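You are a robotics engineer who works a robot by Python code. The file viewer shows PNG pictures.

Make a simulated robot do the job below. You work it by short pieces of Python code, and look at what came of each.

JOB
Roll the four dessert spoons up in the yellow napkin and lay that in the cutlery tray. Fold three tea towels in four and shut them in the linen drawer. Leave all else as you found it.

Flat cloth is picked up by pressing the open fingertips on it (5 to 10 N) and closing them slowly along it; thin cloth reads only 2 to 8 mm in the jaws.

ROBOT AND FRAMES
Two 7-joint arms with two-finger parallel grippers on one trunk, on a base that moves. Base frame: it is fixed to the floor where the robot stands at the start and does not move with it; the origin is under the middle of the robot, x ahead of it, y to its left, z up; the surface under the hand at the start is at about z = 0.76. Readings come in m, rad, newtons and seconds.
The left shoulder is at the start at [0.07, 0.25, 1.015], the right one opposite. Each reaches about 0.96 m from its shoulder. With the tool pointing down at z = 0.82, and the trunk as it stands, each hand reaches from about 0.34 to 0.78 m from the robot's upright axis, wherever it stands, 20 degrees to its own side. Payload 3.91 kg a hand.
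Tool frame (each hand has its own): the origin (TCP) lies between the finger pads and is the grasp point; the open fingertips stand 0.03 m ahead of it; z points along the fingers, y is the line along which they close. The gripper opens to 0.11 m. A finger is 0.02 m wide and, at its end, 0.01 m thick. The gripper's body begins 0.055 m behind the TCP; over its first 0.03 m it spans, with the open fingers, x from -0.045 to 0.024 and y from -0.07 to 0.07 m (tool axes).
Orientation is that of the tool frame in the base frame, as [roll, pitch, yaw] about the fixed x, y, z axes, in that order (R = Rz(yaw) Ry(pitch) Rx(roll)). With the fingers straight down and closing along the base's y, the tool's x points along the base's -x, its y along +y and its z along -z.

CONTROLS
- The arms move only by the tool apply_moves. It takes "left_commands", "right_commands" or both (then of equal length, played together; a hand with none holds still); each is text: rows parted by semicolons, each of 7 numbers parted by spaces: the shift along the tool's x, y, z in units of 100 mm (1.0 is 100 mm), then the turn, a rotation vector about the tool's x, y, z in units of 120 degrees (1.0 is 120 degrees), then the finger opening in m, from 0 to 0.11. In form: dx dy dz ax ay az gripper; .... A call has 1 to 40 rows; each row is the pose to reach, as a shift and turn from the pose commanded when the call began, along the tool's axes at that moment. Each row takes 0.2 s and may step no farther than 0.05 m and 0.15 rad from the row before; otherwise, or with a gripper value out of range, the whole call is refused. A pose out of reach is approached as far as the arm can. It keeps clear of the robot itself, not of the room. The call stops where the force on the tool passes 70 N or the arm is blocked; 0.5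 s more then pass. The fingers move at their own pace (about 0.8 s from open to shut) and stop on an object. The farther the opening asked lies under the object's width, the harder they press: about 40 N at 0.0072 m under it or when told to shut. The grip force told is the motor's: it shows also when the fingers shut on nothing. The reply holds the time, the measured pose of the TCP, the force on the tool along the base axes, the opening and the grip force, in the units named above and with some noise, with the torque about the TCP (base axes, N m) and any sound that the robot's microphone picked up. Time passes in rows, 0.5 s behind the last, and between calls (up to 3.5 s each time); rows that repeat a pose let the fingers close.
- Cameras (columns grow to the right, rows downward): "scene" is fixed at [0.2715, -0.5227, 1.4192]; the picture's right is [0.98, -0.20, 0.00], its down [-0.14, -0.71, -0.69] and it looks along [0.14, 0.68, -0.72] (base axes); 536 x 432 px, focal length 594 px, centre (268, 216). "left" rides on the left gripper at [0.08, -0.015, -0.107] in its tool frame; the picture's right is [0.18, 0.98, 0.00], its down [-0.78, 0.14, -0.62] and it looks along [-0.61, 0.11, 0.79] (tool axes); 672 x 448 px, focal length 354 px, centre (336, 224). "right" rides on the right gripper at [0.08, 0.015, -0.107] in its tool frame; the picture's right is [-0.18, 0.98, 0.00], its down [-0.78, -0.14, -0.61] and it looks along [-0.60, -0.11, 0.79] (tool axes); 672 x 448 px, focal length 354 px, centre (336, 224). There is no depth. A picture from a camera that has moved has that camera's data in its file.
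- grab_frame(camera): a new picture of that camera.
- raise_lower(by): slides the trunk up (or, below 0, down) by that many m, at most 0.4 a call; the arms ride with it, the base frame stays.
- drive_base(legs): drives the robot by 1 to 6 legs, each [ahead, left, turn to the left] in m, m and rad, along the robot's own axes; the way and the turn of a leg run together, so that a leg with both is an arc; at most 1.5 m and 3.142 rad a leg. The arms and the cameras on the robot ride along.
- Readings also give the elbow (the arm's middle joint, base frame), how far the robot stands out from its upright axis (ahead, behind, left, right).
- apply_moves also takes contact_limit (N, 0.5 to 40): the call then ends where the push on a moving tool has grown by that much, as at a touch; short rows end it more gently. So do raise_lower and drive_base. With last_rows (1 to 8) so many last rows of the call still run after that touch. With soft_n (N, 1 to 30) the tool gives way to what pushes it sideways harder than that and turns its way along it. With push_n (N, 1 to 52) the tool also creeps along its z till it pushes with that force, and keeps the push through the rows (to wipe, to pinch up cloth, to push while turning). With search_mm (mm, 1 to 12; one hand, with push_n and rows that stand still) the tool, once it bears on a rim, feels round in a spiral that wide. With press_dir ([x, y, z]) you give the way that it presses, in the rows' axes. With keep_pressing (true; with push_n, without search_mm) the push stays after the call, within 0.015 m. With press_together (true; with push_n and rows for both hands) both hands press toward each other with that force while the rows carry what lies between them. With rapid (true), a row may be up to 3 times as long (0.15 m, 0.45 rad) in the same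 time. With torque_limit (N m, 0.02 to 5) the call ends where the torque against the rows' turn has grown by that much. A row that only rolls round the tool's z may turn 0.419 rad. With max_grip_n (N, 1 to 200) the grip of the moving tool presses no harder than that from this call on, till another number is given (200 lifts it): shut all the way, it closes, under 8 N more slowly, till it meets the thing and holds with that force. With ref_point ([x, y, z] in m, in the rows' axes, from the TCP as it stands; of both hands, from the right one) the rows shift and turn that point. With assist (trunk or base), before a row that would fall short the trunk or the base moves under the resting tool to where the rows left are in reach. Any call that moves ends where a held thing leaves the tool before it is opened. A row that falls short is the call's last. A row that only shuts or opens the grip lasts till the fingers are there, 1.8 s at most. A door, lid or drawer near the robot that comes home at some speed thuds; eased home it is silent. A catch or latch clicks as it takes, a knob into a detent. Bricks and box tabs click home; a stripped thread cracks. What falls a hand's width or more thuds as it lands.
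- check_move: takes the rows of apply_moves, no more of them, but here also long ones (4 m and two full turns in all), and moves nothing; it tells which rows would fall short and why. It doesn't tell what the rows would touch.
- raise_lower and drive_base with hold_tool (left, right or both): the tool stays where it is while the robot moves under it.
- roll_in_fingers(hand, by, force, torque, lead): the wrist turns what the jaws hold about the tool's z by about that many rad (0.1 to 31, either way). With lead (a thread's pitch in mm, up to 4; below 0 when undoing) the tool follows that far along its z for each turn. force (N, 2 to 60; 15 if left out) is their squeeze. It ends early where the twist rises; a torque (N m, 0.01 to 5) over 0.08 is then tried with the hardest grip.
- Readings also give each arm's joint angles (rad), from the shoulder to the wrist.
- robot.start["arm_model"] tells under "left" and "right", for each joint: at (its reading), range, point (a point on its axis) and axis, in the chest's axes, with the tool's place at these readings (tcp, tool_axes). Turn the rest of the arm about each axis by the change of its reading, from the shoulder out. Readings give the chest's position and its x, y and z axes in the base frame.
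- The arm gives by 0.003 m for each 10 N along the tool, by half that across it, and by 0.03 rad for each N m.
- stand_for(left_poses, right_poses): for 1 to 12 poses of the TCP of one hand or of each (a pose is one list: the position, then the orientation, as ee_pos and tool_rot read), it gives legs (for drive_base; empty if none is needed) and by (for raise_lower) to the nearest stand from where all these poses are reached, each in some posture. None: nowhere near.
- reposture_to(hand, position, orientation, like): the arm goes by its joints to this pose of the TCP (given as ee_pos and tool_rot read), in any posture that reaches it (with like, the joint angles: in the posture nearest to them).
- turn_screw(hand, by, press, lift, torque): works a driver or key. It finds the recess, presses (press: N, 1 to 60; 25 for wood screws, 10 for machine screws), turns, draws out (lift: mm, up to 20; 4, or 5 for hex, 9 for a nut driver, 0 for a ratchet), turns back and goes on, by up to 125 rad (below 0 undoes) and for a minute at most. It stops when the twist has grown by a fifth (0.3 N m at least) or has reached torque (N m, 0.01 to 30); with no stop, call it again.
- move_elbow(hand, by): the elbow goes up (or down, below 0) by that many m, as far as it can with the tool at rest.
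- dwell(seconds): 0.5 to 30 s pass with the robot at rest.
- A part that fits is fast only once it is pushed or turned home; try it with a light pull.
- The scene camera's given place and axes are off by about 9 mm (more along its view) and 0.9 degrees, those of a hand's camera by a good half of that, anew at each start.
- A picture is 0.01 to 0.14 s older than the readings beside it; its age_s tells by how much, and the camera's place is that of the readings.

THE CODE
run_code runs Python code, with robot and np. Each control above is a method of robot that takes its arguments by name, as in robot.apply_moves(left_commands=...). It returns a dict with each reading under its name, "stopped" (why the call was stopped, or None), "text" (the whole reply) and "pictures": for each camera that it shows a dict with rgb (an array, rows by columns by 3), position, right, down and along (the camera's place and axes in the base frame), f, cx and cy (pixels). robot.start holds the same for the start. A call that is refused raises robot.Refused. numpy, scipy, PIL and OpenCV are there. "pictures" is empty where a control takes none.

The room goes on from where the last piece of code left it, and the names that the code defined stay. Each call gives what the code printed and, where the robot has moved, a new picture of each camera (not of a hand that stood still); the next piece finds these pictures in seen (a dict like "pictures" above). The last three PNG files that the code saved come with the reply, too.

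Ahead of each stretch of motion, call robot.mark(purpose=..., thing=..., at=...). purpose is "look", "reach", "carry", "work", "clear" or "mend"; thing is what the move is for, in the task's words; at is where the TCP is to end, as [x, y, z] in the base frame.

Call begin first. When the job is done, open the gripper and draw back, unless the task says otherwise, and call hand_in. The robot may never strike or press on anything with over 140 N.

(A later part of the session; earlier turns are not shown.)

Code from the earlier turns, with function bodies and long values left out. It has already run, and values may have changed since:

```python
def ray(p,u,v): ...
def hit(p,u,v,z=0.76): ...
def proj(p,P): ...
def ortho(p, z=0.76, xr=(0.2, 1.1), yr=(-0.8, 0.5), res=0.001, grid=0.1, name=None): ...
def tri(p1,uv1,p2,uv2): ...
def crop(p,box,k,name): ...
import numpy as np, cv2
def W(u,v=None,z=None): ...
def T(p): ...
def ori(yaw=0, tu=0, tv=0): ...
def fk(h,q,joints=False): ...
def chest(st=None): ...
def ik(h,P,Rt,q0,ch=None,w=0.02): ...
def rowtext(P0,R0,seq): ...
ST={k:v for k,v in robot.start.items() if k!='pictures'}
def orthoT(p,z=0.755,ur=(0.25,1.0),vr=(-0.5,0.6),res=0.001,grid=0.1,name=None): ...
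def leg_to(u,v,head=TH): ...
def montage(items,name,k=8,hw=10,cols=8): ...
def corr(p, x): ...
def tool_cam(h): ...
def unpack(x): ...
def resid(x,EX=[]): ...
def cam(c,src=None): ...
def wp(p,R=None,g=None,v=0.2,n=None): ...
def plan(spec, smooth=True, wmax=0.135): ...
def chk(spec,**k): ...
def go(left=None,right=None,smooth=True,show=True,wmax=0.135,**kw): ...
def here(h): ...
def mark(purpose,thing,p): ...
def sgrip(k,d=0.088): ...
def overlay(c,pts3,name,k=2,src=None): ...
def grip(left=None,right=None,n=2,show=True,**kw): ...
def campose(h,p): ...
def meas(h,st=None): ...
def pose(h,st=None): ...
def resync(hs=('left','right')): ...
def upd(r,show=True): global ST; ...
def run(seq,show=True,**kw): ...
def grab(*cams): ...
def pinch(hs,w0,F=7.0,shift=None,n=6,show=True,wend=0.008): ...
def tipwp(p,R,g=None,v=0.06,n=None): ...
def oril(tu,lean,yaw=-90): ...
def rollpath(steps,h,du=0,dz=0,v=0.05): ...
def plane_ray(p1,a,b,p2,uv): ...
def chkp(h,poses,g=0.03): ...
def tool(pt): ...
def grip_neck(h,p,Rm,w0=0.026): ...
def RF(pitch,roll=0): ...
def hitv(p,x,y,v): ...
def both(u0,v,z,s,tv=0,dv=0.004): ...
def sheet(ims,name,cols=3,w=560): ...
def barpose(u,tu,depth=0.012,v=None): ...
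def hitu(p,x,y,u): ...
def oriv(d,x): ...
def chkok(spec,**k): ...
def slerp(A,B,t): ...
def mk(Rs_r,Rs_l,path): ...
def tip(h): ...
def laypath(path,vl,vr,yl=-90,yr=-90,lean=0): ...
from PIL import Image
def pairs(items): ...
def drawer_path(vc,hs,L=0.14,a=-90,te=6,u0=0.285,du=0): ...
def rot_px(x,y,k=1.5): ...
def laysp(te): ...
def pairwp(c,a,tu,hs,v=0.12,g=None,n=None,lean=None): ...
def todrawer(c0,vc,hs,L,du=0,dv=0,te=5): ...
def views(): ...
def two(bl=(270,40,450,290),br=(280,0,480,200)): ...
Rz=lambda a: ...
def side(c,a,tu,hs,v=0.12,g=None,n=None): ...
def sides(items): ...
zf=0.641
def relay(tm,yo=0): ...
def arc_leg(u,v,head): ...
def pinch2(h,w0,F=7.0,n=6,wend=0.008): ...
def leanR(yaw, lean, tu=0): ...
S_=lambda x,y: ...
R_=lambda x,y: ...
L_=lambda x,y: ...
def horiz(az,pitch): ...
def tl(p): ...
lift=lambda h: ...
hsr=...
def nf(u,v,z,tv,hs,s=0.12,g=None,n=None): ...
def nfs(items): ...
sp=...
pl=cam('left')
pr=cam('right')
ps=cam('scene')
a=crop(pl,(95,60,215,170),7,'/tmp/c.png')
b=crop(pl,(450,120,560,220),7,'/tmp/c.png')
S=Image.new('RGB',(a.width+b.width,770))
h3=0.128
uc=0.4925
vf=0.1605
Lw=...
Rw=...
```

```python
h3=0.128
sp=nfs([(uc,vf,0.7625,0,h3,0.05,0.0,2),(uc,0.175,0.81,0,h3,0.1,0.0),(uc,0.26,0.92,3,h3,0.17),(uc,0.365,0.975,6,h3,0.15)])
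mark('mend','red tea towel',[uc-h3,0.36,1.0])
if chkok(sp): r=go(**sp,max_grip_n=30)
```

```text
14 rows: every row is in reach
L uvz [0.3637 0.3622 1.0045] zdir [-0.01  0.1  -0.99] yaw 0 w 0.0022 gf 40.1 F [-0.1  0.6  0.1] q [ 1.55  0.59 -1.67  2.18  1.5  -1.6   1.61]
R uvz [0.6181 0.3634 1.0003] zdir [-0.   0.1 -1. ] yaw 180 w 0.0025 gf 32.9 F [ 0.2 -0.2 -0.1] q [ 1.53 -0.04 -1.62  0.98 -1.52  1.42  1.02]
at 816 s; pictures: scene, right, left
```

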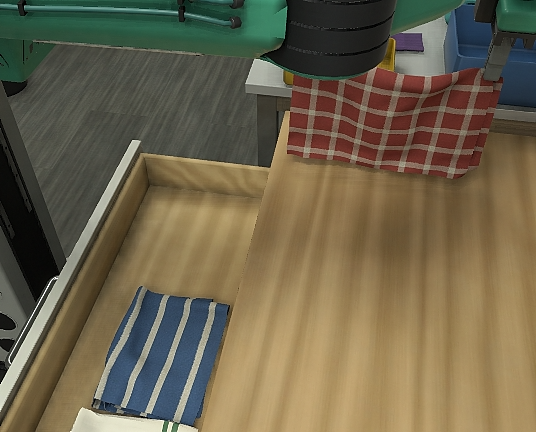

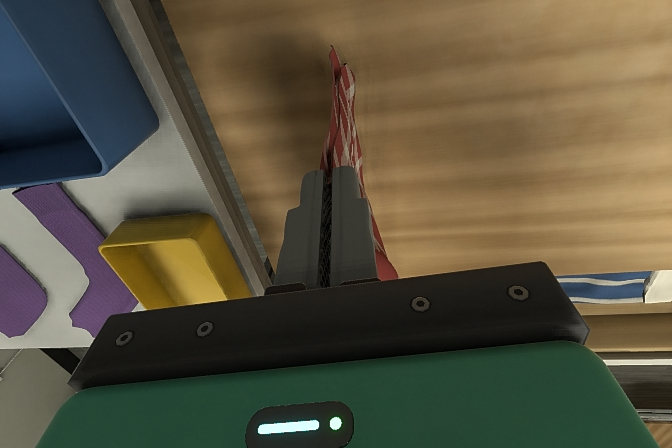

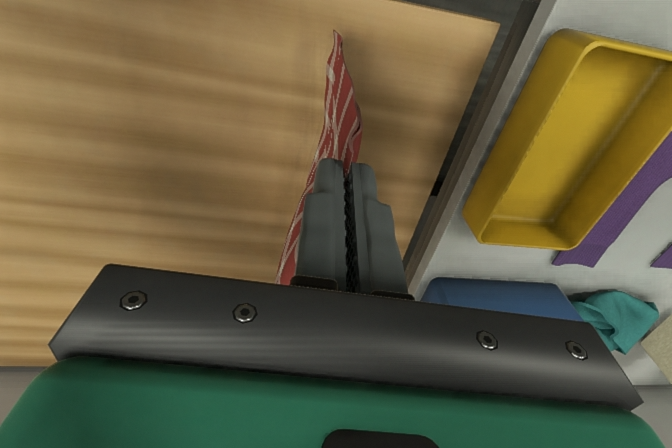

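```python
grab('scene'); ps=cam('scene'); print(hitv(ps,288,152,0.355),hitv(ps,455,179,0.355))
h3=0.1285
sp=nfs([(uc,0.345,0.95,8,h3,0.1),(uc,0.315,0.93,11,h3,0.12),(uc,0.265,0.898,16,h3,0.14),(uc,0.19,0.805,25,h3,0.15),(uc,0.163,0.772,29,h3,0.07)])
if chkok(sp): r=go(**sp)
```

```text
[0.3413 0.355  0.8023] [0.6114 0.355  0.7848]
16 rows: every row is in reach
L uvz [0.3638 0.1484 0.7968] zdir [-0.    0.49 -0.87] yaw 0 w 0.0023 gf 40.0 F [-0.5  1.4 -0.1] q [ 1.24 -0.21 -1.95  1.33  1.35 -1.72  1.66]
R uvz [0.6191 0.1476 0.7984] zdir [-0.    0.48 -0.88] yaw -180 w 0.0025 gf 32.3 F [-0.3 -0.4  0.6] q [ 1.13  0.46 -1.51  1.14 -1.43  0.99  0.51]
at 823 s; pictures: scene, right, left
```

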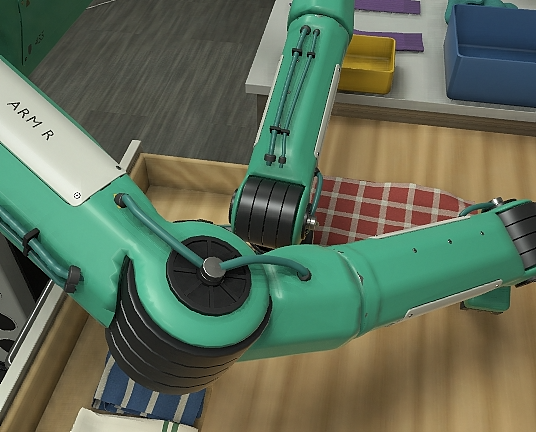

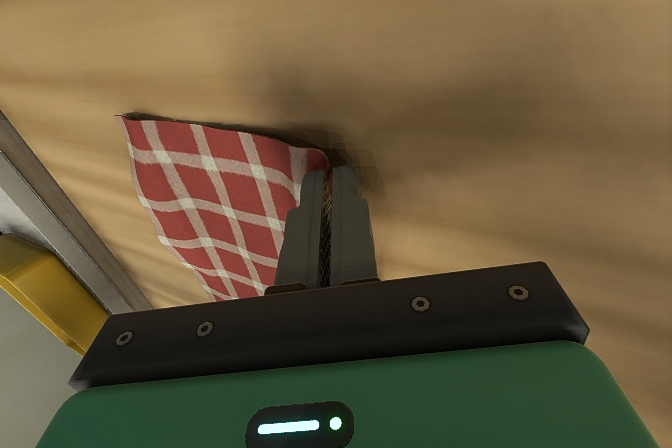

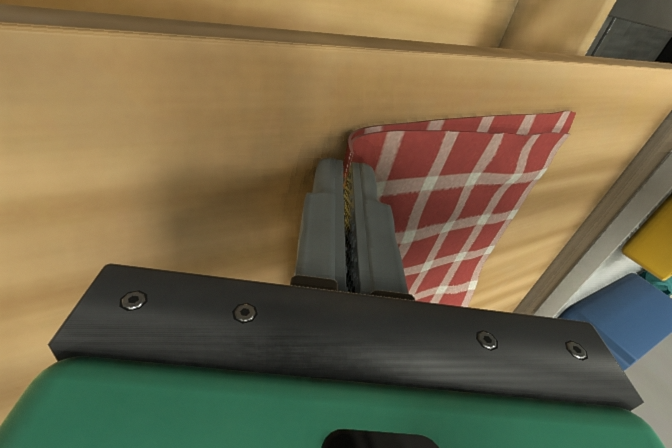

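```python
mark('clear','red tea towel',[0.49,0.335,0.89])
sp=nfs([(uc,0.161,0.773,28,h3,0.05,0.010,2),(uc,0.148,0.778,23,h3,0.05,0.024,2),(uc,0.122,0.792,10,h3,0.08,0.026)])
sp['left']+=[tipwp([0.405,0.26,0.85],ori(-45,0,2),0.04,0.2),tipwp([0.492,0.34,0.865],ori(-90),0.05,0.2)]
sp['right']+=[tipwp([0.57,0.11,0.85],ori(-225,0,2),0.04,0.2),tipwp([0.492,0.14,0.865],ori(-270),0.05,0.2)]
if chkok(sp): r=go(**sp,max_grip_n=200)
grab(); pl=cam('left'); pr=cam('right'); ps=cam('scene')
sheet([orthoT(p,z=0.764,ur=(0.31,0.68),vr=(0.08,0.40),res=0.0005,grid=0.05) for p in (pl,pr,ps)],'/tmp/s.png',cols=3,w=640)
```

```text
18 rows: every row is in reach
L uvz [0.491  0.3421 0.896 ] zdir [ 0.  0. -1.] yaw -90 w 0.0501 gf 0.1 F [ 0.4 -0.6  0.4] q [ 1.51  0.48 -1.88  1.74  1.45 -1.25 -0.28]
R uvz [0.4944 0.1407 0.8951] zdir [ 0. -0. -1.] yaw 90 w 0.0506 gf 0.1 F [0.3 0.2 0.1] q [ 1.37  0.56 -1.69  1.76 -1.79  1.38  2.8 ]
at 827 s; pictures: scene, right, left, s.png
```

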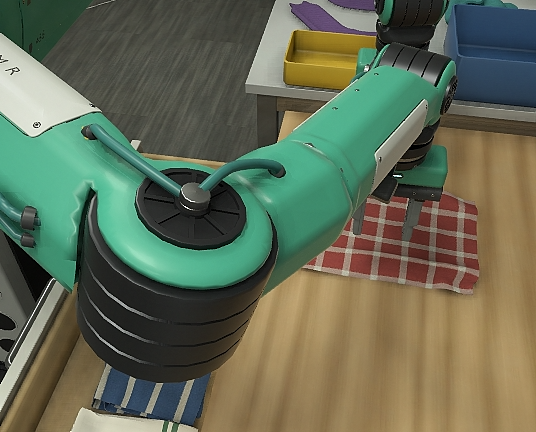

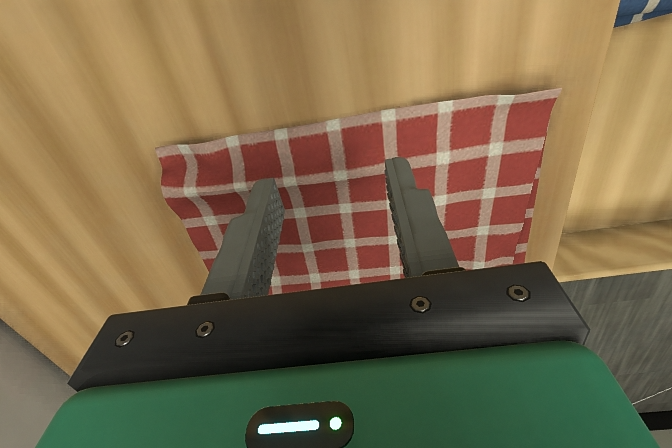

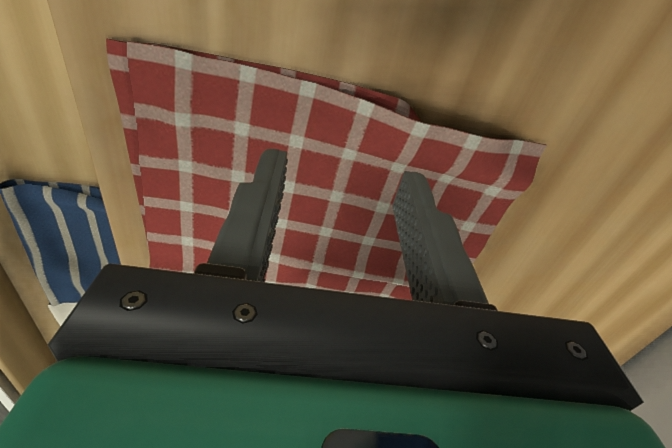

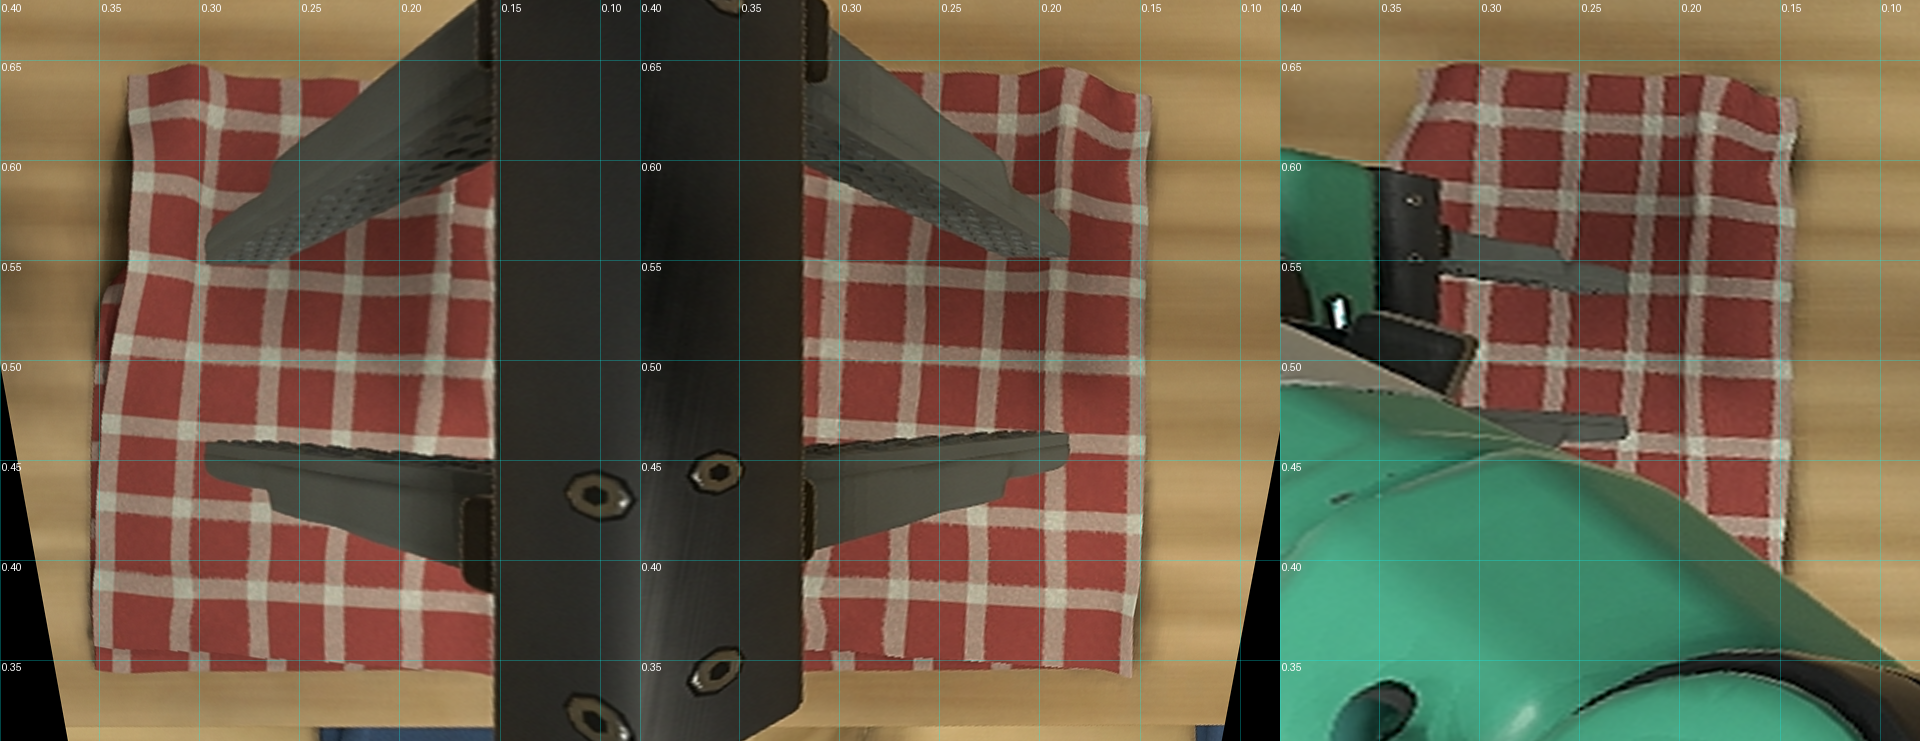

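```python
LEAN=3; hsq=0.082; c0=(0.4915,0.248); a0=-92.4
mark('reach','red tea towel',[0.495,0.331,0.79])
sp=pairs([((c0[0],c0[1],0.795),a0,0,hsq,0.12,0.05),((c0[0],c0[1],0.768),a0,0,hsq,0.05,0.05)])
if chkok(sp):
    r=go(**sp,show=False); print(tip('left'),tip('right'),ST['left_ft_force'],ST['right_ft_force'])
    mark('work','red tea towel',[0.495,0.331,0.79])
    r=pinch(['left','right'],0.05,F=8,n=7)
    hsq=0.0825
    sp=pairs([((c0[0],c0[1],0.7625),a0,0,hsq,0.05,0.0,3),((c0[0],c0[1],0.80),a0,0,hsq,0.07,0.0)])
    r=go(**sp,max_grip_n=30)
```

```text
7 rows: every row is in reach
[0.4936 0.3301 0.7664] [0.4876 0.1662 0.7675] [0.0, -1.5, 0.1] [0.7, -0.3, 0.1]
L uvz [0.4939 0.3305 0.7927] zdir [ 0.   -0.05 -1.  ] yaw -92 w 0.0106 gf 37.4 F [-0.5  0.7  8.4] q [ 1.34  0.43 -1.92  1.59  1.34 -1.09 -0.36]
R uvz [0.4869 0.1657 0.7906] zdir [ 0.01  0.05 -1.  ] yaw 88 w 0.0088 gf 5.0 F [1.  0.2 8.7] q [ 1.2   0.49 -1.72  1.62 -1.92  1.22  2.81]
L uvz [0.4951 0.3315 0.8294] zdir [-0.01 -0.05 -1.  ] yaw -93 w 0.0105 gf 36.7 F [-0.5 -0.2  0.2] q [ 1.38  0.45 -1.88  1.64  1.38 -1.15 -0.37]
R uvz [0.49   0.163  0.8289] zdir [-0.    0.05 -1.  ] yaw 88 w 0.0037 gf 39.8 F [ 0.3 -0.7  0.1] q [ 1.24  0.52 -1.69  1.67 -1.88  1.28  2.82]
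at 840 s; pictures: scene, right, left
```

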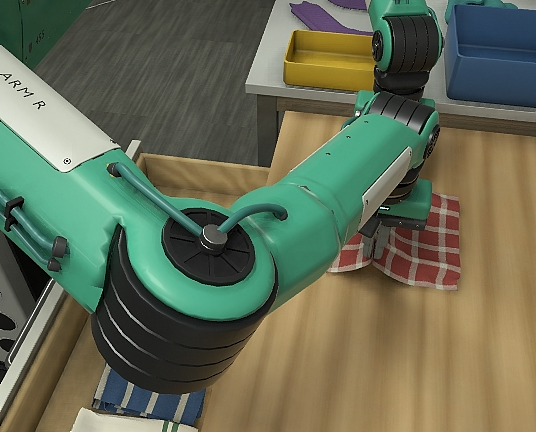

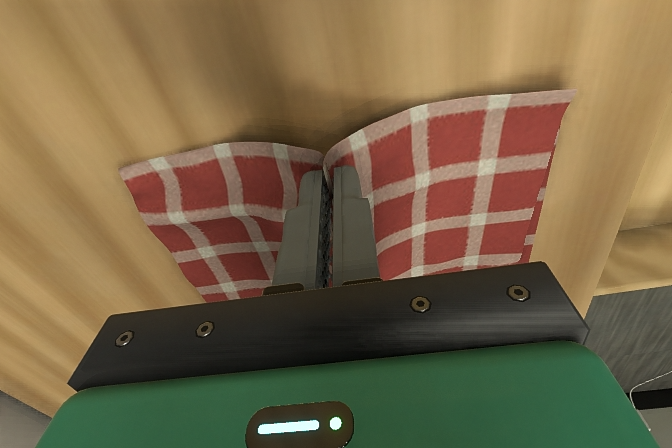

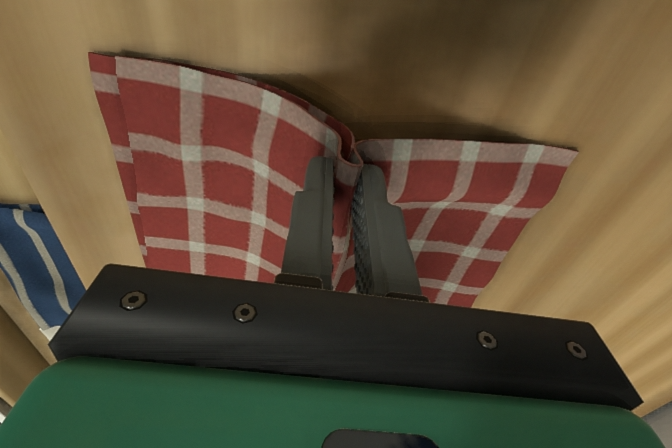

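```python
grab(); pl=cam('left'); crop(pl,(280,90,420,240),7,'/tmp/g.png'); print(ST['left_grip_width'])
```

```text
0.0105
at 840 s; pictures: g.png
```

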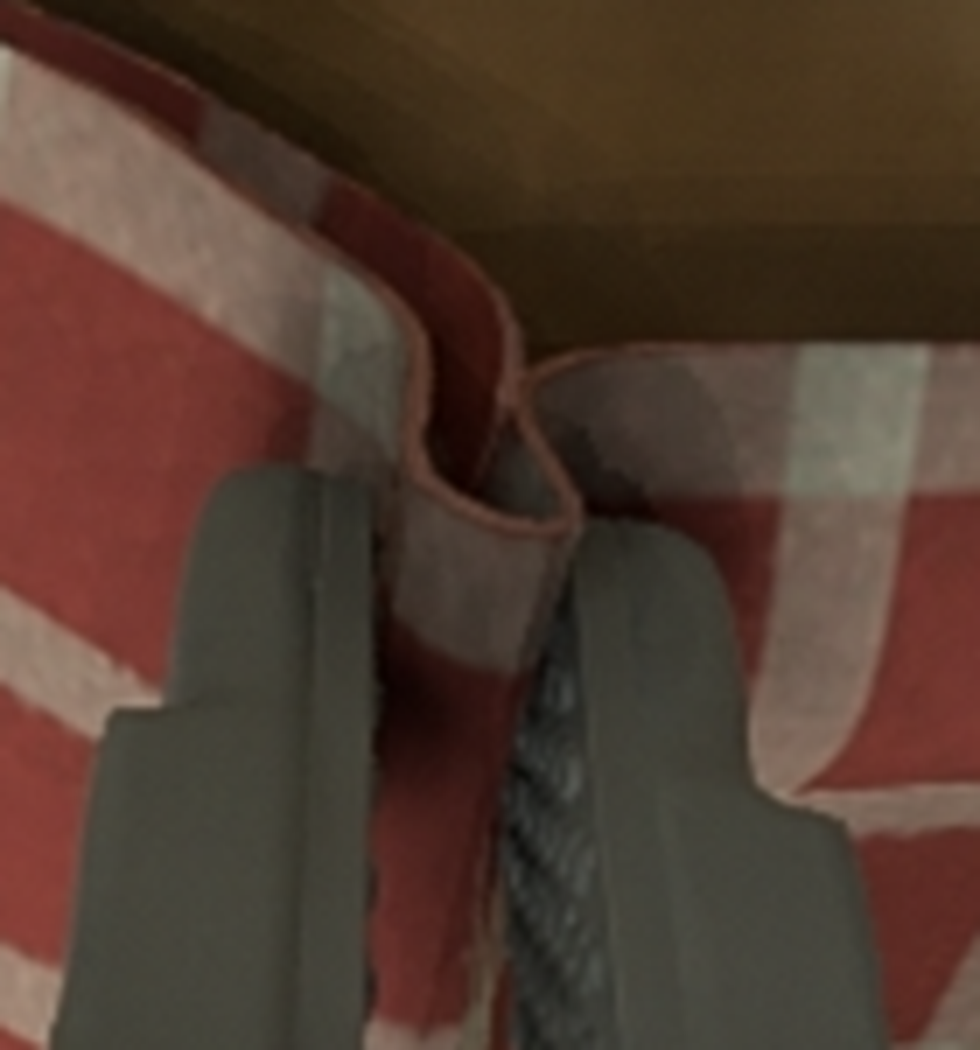

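```python
mark('mend','red tea towel',[0.495,0.331,0.80])
sp=pairs([((c0[0],c0[1],0.769),a0,0,hsq,0.08)])
r=go(**sp,show=False,max_grip_n=200)
tl_=tip('left'); R2=ori(a0,-18,-3)
r=go(left=[tipwp([tl_[0]+0.001,tl_[1],0.769],ori(a0,-3,-3),0.021,0.05,2),tipwp([tl_[0]+0.003,tl_[1],0.7705],R2,0.022,0.05,2),tipwp([tl_[0]+0.002,tl_[1],0.7685],R2,0.008,0.05,3),tipwp([tl_[0]+0.002,tl_[1],0.7675],R2,0.0,0.05,3)],smooth=False)
grab(); pl=cam('left'); crop(pl,(280,90,420,240),6,'/tmp/g.png')
```

```text
L uvz [0.506  0.3332 0.7964] zdir [-0.31 -0.05 -0.95] yaw -92 w 0.0109 gf 31.0 F [ 0.  -0.3  4.5] q [ 1.29  0.36 -1.83  1.33  1.69 -1.3  -0.67]
at 844 s; pictures: scene, right, left, g.png
```

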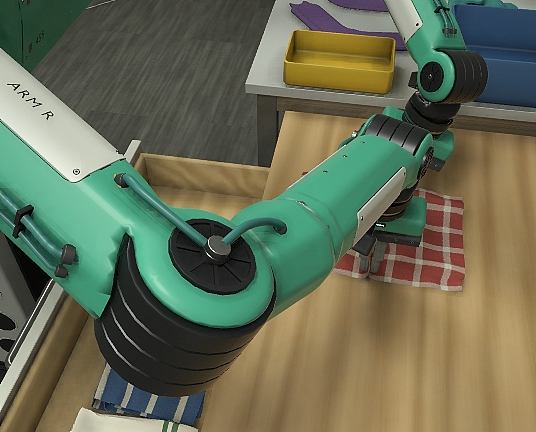

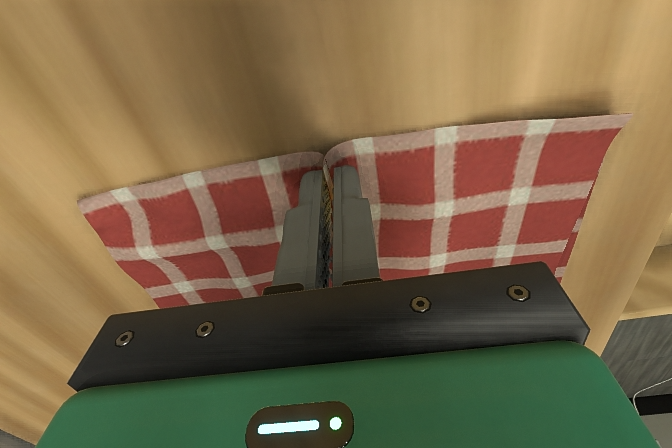

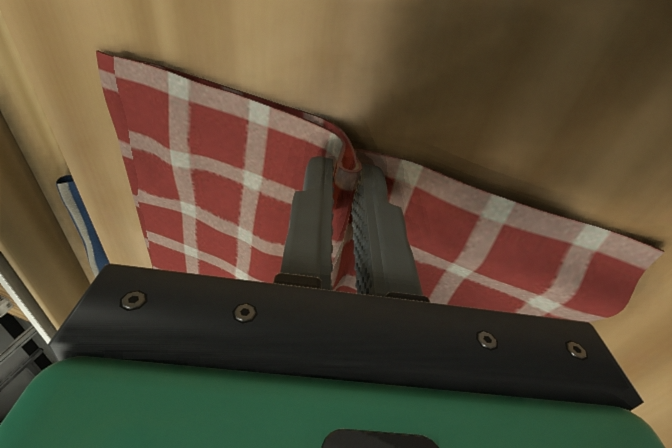

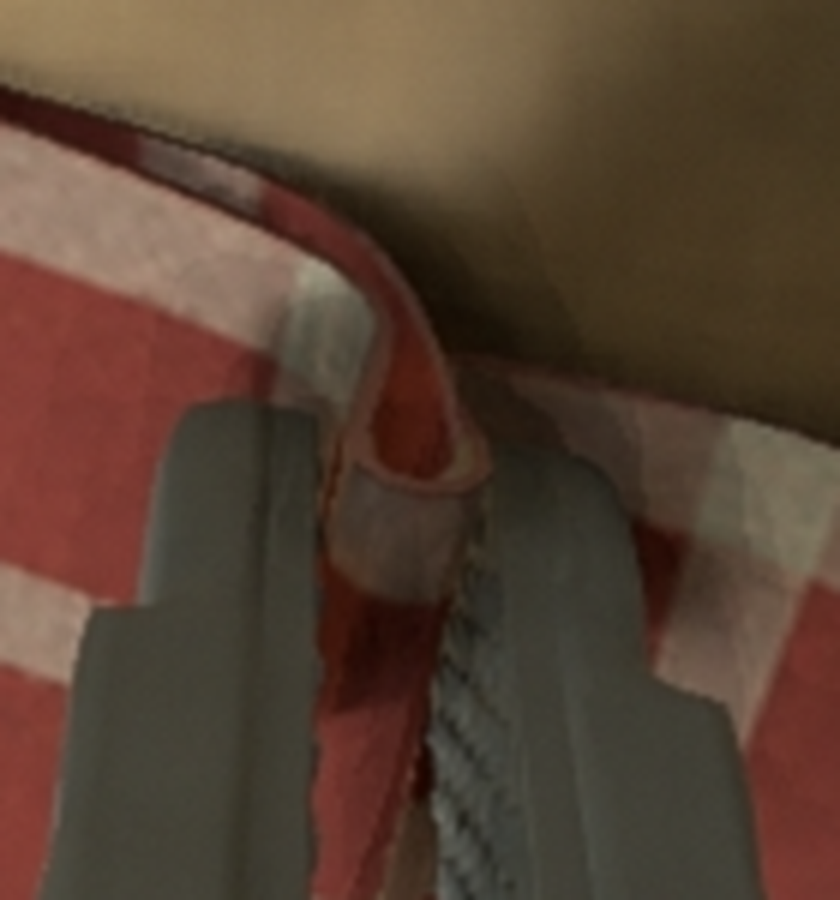

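```python
tl_=tip('left'); print(tl_); R1=ori(a0,0,-3)
r=go(left=[tipwp([tl_[0],tl_[1],0.770],ori(a0,-10,-3),0.02,0.05,2),tipwp([tl_[0]+0.003,tl_[1],0.774],R1,0.04,0.05,3),tipwp([tl_[0]+0.0065,tl_[1],0.768],R1,0.04,0.05,2)],smooth=False,show=False)
r=pinch(['left'],0.04,F=8,n=6,shift={'left':[-0.004,0,0]})
grab(); pl=cam('left'); crop(pl,(280,90,420,240),6,'/tmp/g.png')
```

```text
[0.4968 0.3317 0.7679]
L uvz [0.5012 0.3318 0.7922] zdir [ 0.   -0.06 -1.  ] yaw -92 w 0.0087 gf 4.1 F [2.5 0.1 8. ] q [ 1.34  0.43 -1.91  1.57  1.35 -1.09 -0.39]
at 854 s; pictures: scene, left, g.png
```

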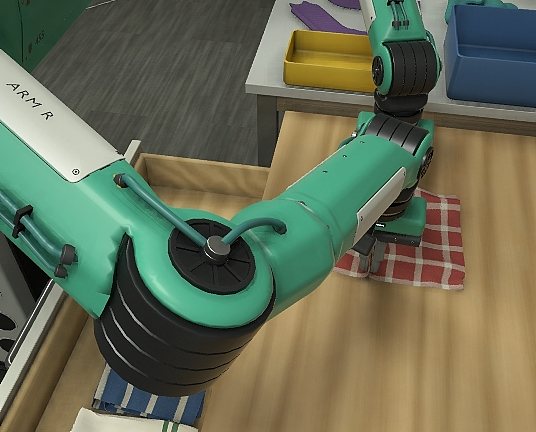

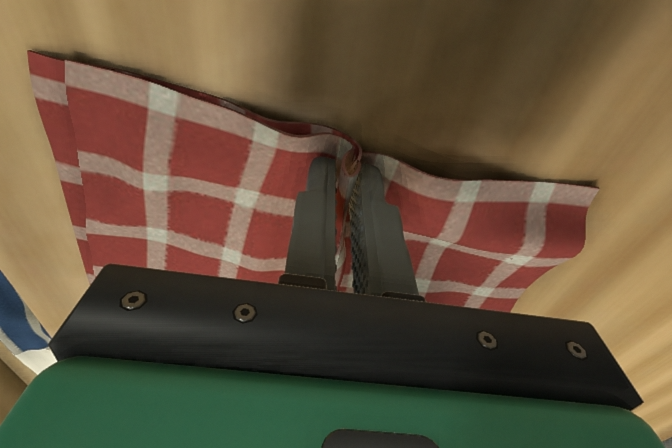

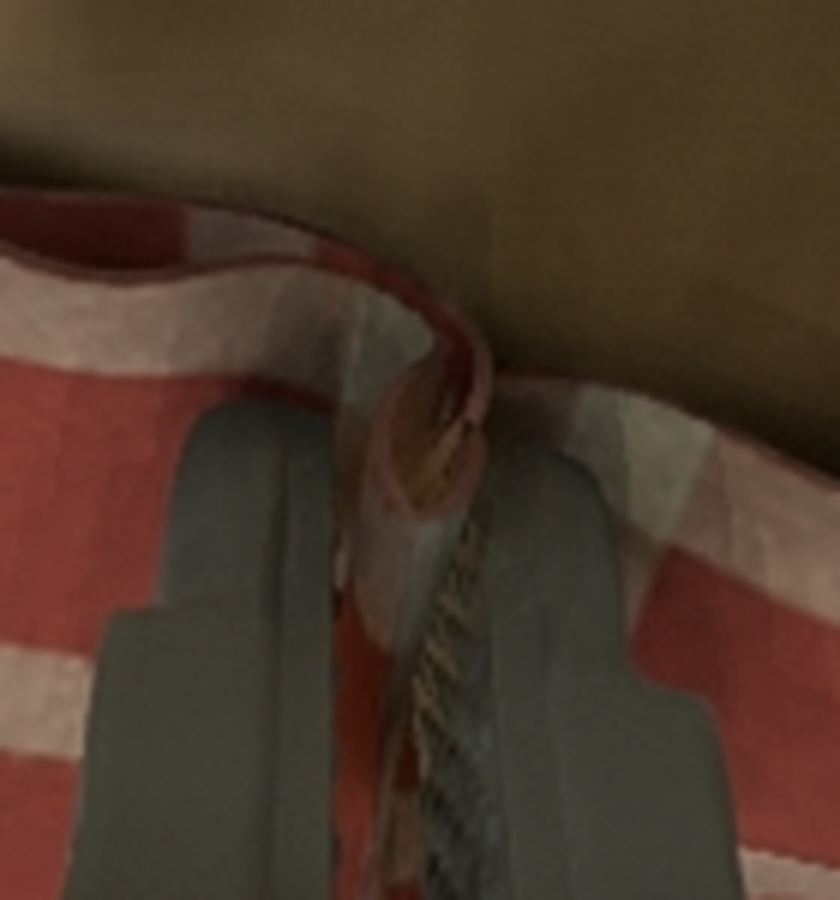

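```python
tl_=tip('left'); tr_=tip('right'); print(tl_,tr_)
c0=((tl_[0]+tr_[0])/2,(tl_[1]+tr_[1])/2); a0=np.degrees(np.arctan2(-(tl_[1]-tr_[1]),-(tl_[0]-tr_[0]))); print(a0)
mark('work','red tea towel',[0.5,0.331,0.83])
r=go(left=[wp(here('left')+[0,0,0.002],None,0.0,0.05,3)],show=False,max_grip_n=30); print(ST['left_grip_width'],ST['left_finger_force'])
if ST['left_grip_width']<0.006:
    r=go(**pairs([((c0[0],c0[1],0.805),a0,0,hsq,0.07,0.0)]))
```

```text
[0.5012 0.3301 0.7622] [0.4878 0.1659 0.7678]
-94.66959713372242
0.0037 40.1
L uvz [0.5004 0.3305 0.8358] zdir [-0.01 -0.05 -1.  ] yaw -95 w 0.0037 gf 39.8 F [-0.3  0.2  0. ] q [ 1.39  0.45 -1.88  1.63  1.4  -1.15 -0.42]
R uvz [0.4877 0.1633 0.8366] zdir [-0.    0.05 -1.  ] yaw 85 w 0.0037 gf 40.0 F [-0.   0.6 -0.2] q [ 1.25  0.52 -1.69  1.69 -1.87  1.28  2.87]
at 856 s; pictures: scene, right, left
```

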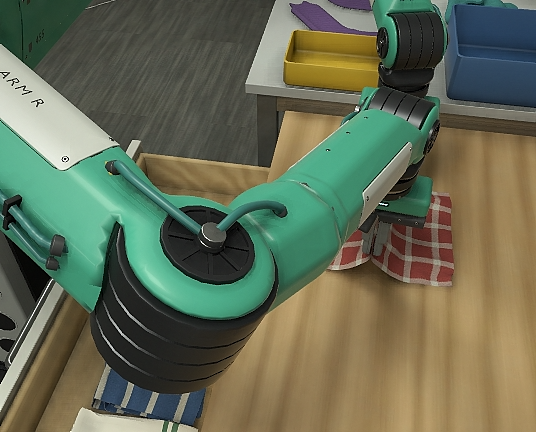

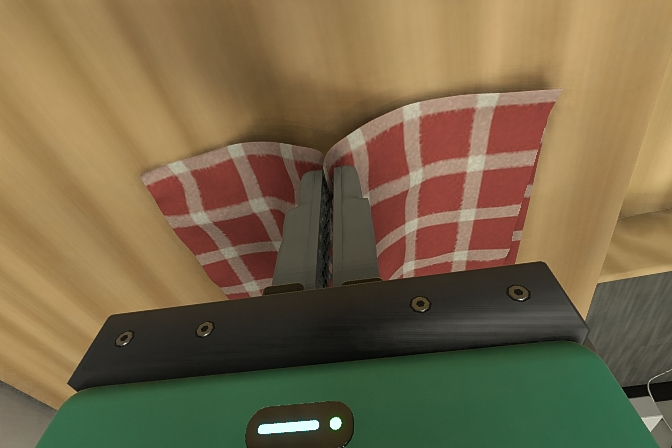

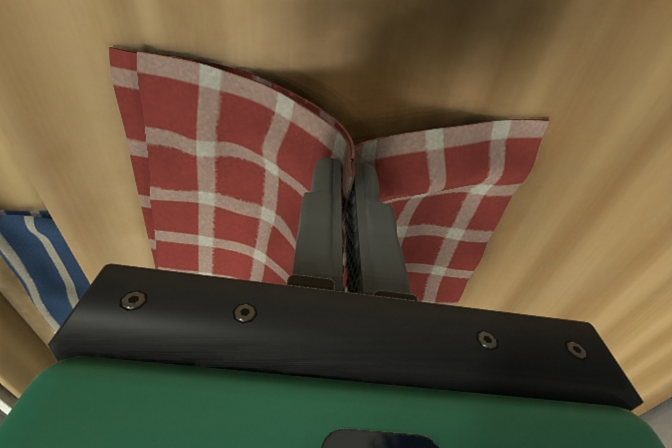

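```python
vc=0.275; Lh=0.125
LEAN=6; s1=pairs([((c0[0]-0.005,c0[1],0.905),-92,0,hsq,0.13)])
LEAN=9; s2=pairs([((0.40,0.26,0.925),-90,0,hsq,0.18),((0.268,vc,0.905),-90,2,hsq,0.16),((0.28,vc,zf+Lh+0.026),-90,16,hsq,0.13)])
for w,(c,tu,yo) in zip(s2['right'],(((0.40,0.26,0.925),0,3),((0.268,vc,0.905),2,6),((0.28,vc,zf+Lh+0.026),16,8))):
    w.update(tipwp([c[0],c[1]-hsq,c[2]],ori(-270+yo,tu,LEAN),None,w['v']))
sp=dict(left=s1['left']+s2['left'],right=s1['right']+s2['right'])
mark('carry','red tea towel',[0.15,vc+hsq,0.688])
if chkok(sp): r=go(**sp)
grab(); pl=cam('left'); pr=cam('right'); a=crop(pl,(260,10,440,210),5,'/tmp/c.png'); b=crop(pr,(250,10,430,210),5,'/tmp/c.png')
S=Image.new('RGB',(1800,1000)); S.paste(a,(0,0)); S.paste(b,(900,0)); S.save('/tmp/g.png')
```

```text
17 rows: every row is in reach
L uvz [0.2692 0.3628 0.8218] zdir [ 0.27 -0.15 -0.95] yaw -92 w 0.0037 gf 40.0 F [ 0.2 -0.5 -0.2] q [ 1.21  0.65 -2.08  2.36  0.5  -1.27  0.4 ]
R uvz [0.2728 0.1858 0.8203] zdir [ 0.27  0.15 -0.95] yaw 99 w 0.0037 gf 40.0 F [ 1.3  0.5 -0.4] q [ 0.55  0.61 -1.37  2.31 -2.75  1.58  2.92]
at 860 s; pictures: scene, right, left, c.png, g.png
```

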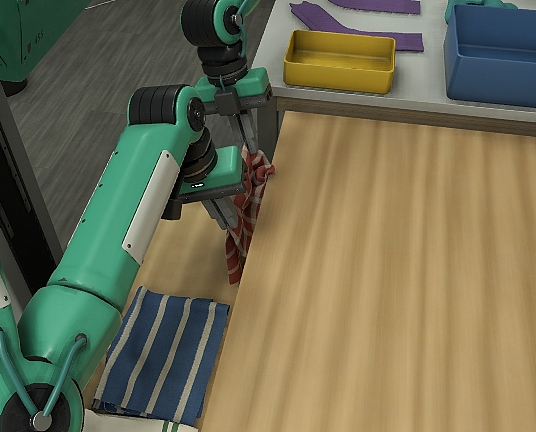

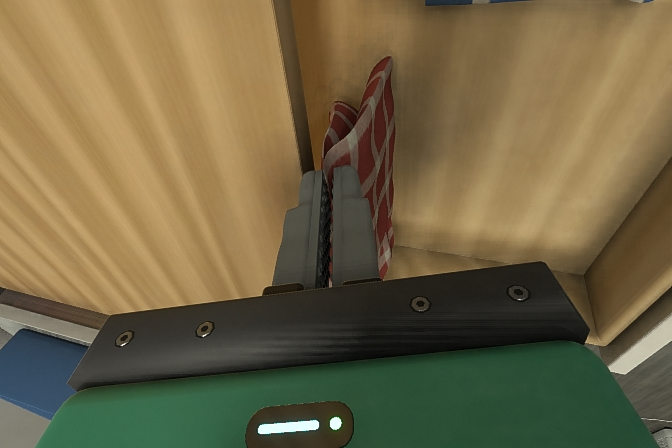

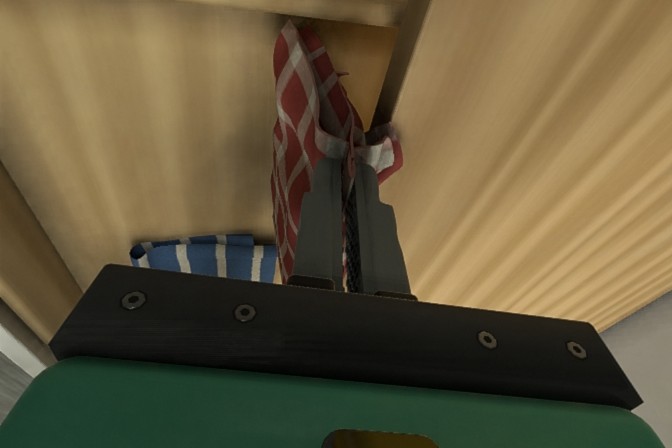

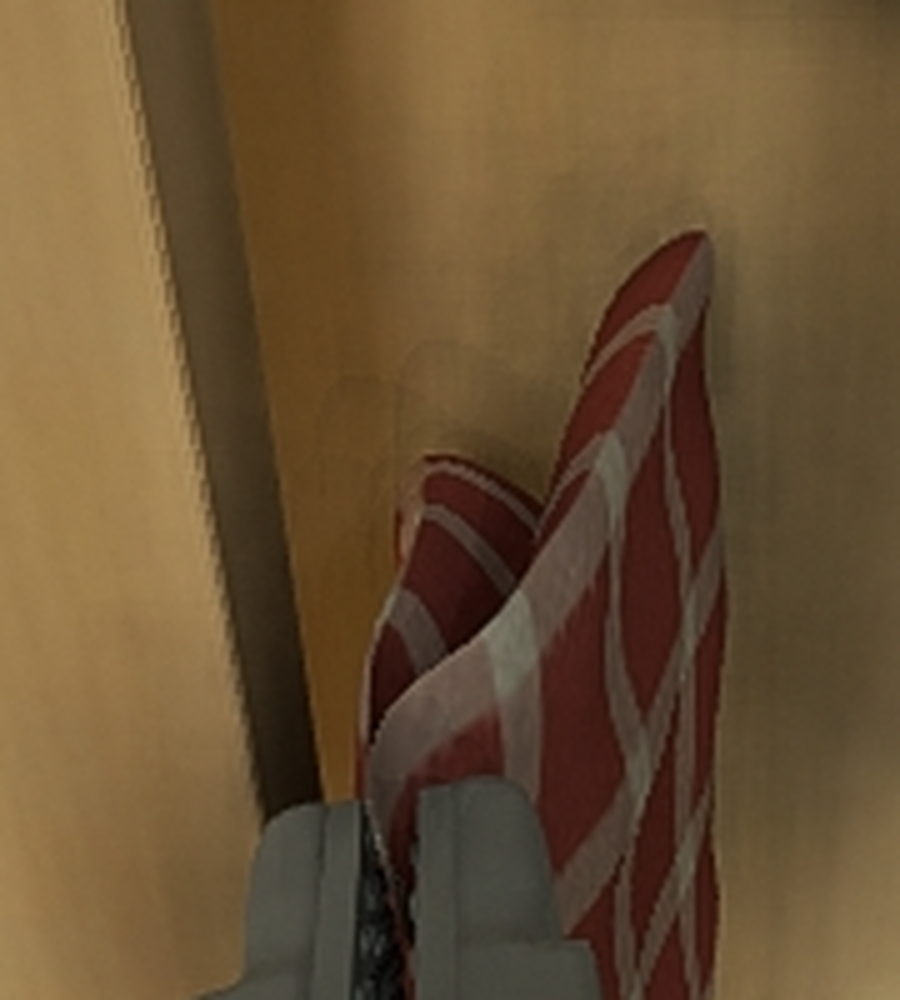

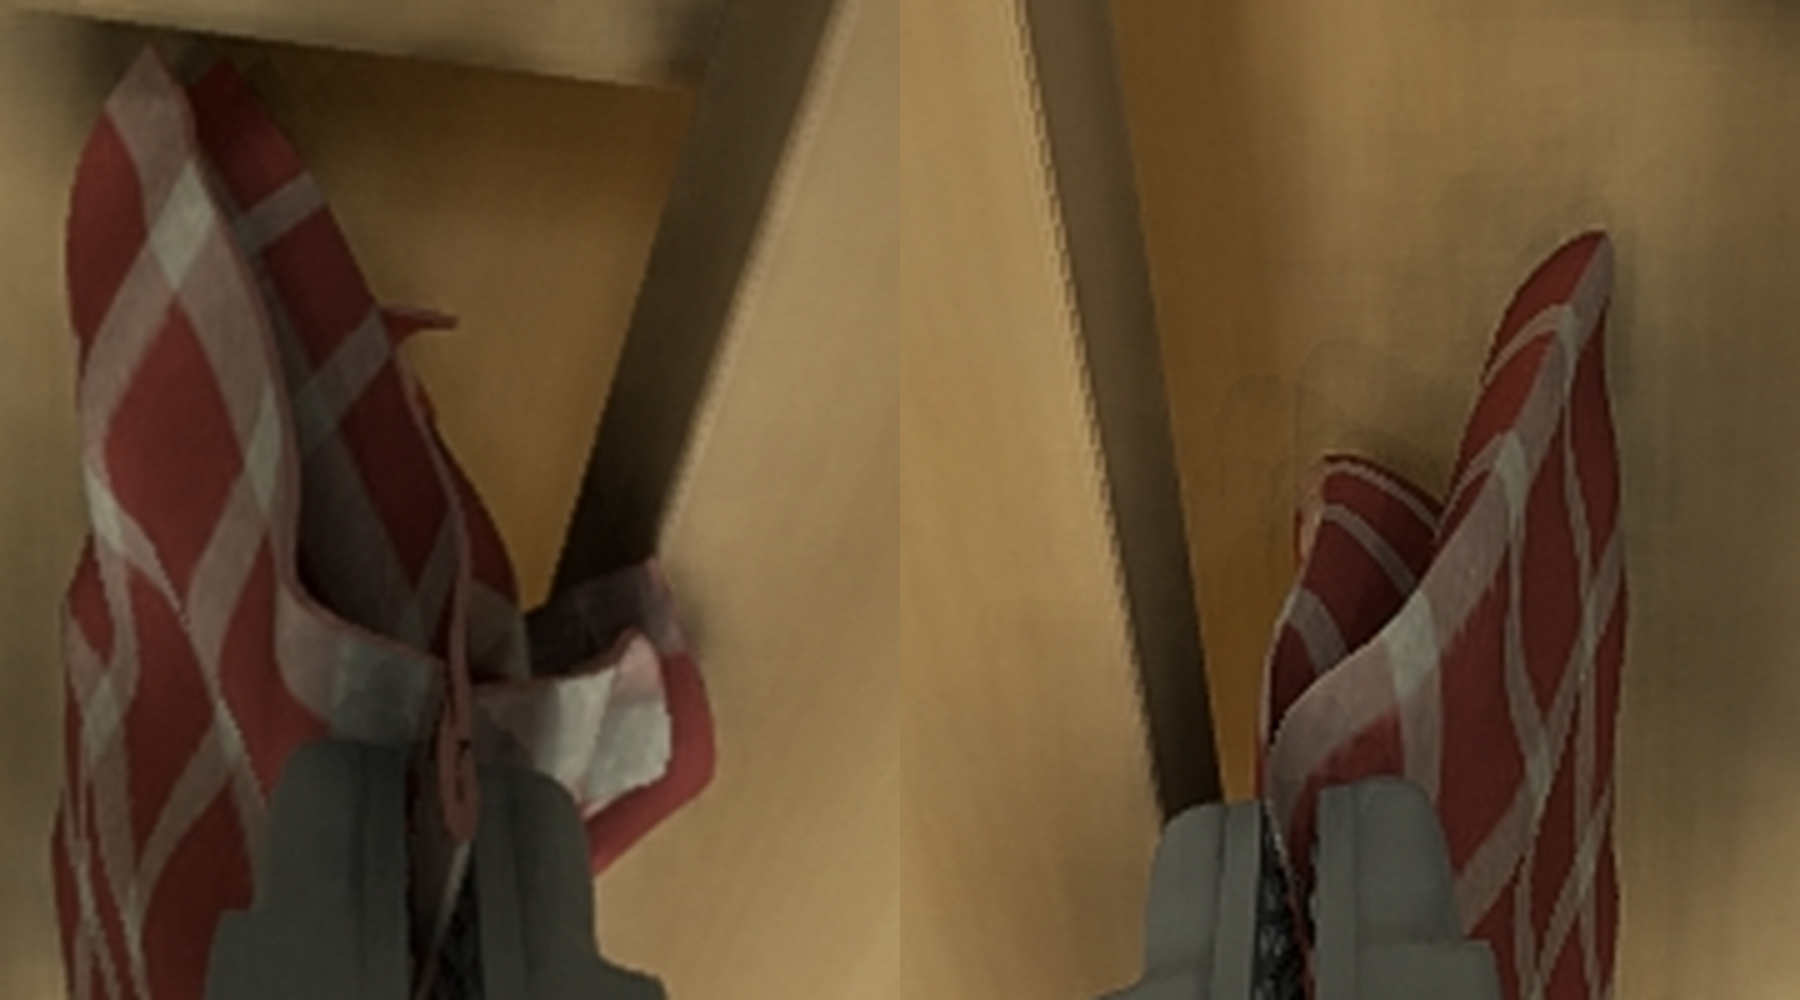

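```python
hs2=hsq-0.0003
def dp(it,yos):
    sp=pairs(it)
    for w,x,yo in zip(sp['right'],it,yos):
        c,a,tu,h,s=x[:5]; w.update(tipwp([c[0],c[1]-h,c[2]],ori(-270+yo,tu,LEAN),x[5] if len(x)>5 else None,s,x[6] if len(x)>6 else None))
    return sp
sp=dp([((0.278,vc,zf+0.128),-90,16,hs2,0.08),((0.208,vc,zf+0.104),-90,11,hs2,0.1)],(8,8))
if chkok(sp): r=go(**sp)
```

```text
6 rows: every row is in reach
L uvz [0.2013 0.3649 0.7732] zdir [ 0.18 -0.16 -0.97] yaw -91 w 0.0037 gf 39.8 F [ 0.4  1.1 -0.6] q [ 1.05  0.63 -2.15  2.34  0.37 -1.27  0.48]
R uvz [0.2028 0.189  0.7747] zdir [ 0.19  0.16 -0.97] yaw 99 w 0.0037 gf 40.2 F [ 0.8 -0.2  0.2] q [ 0.39  0.61 -1.44  2.29 -2.86  1.54  2.94]
at 863 s; pictures: scene, right, left
```

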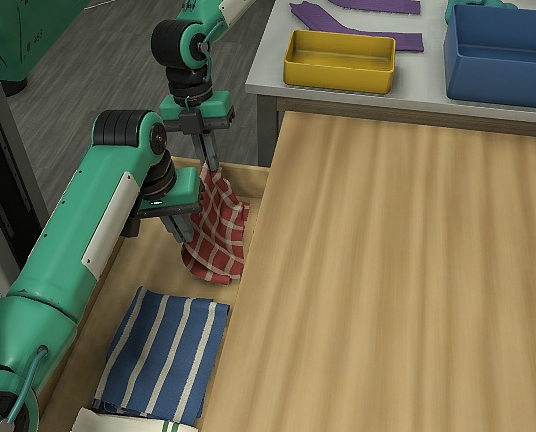

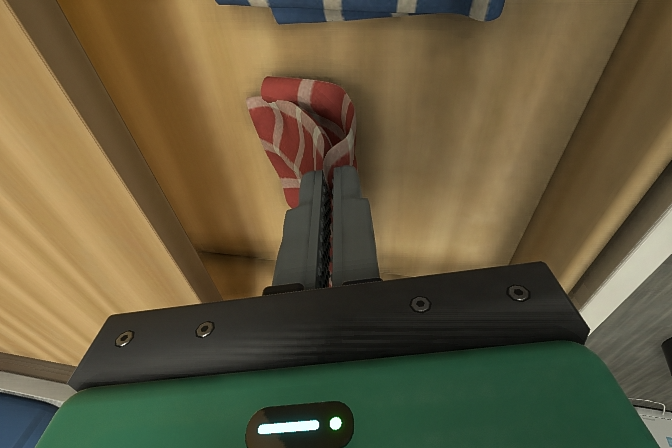

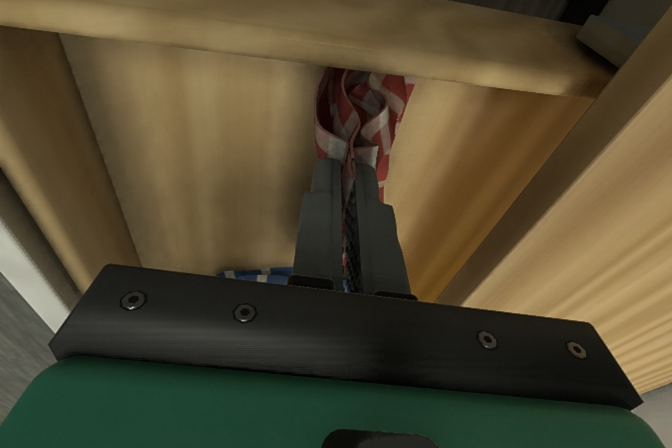

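```python
grab(); pl=cam('left'); ps=cam('scene'); a=crop(pl,(290,55,440,215),6,'/tmp/c.png'); b=crop(ps,(170,150,280,300),6,'/tmp/c.png')
a=Image.fromarray(np.clip(np.array(a)*1.8,0,255).astype(np.uint8))
S=Image.new('RGB',(a.width+b.width,960)); S.paste(a,(0,0)); S.paste(b,(a.width,0)); S.save('/tmp/g.png')
```

```text
at 863 s; pictures: c.png, g.png
```

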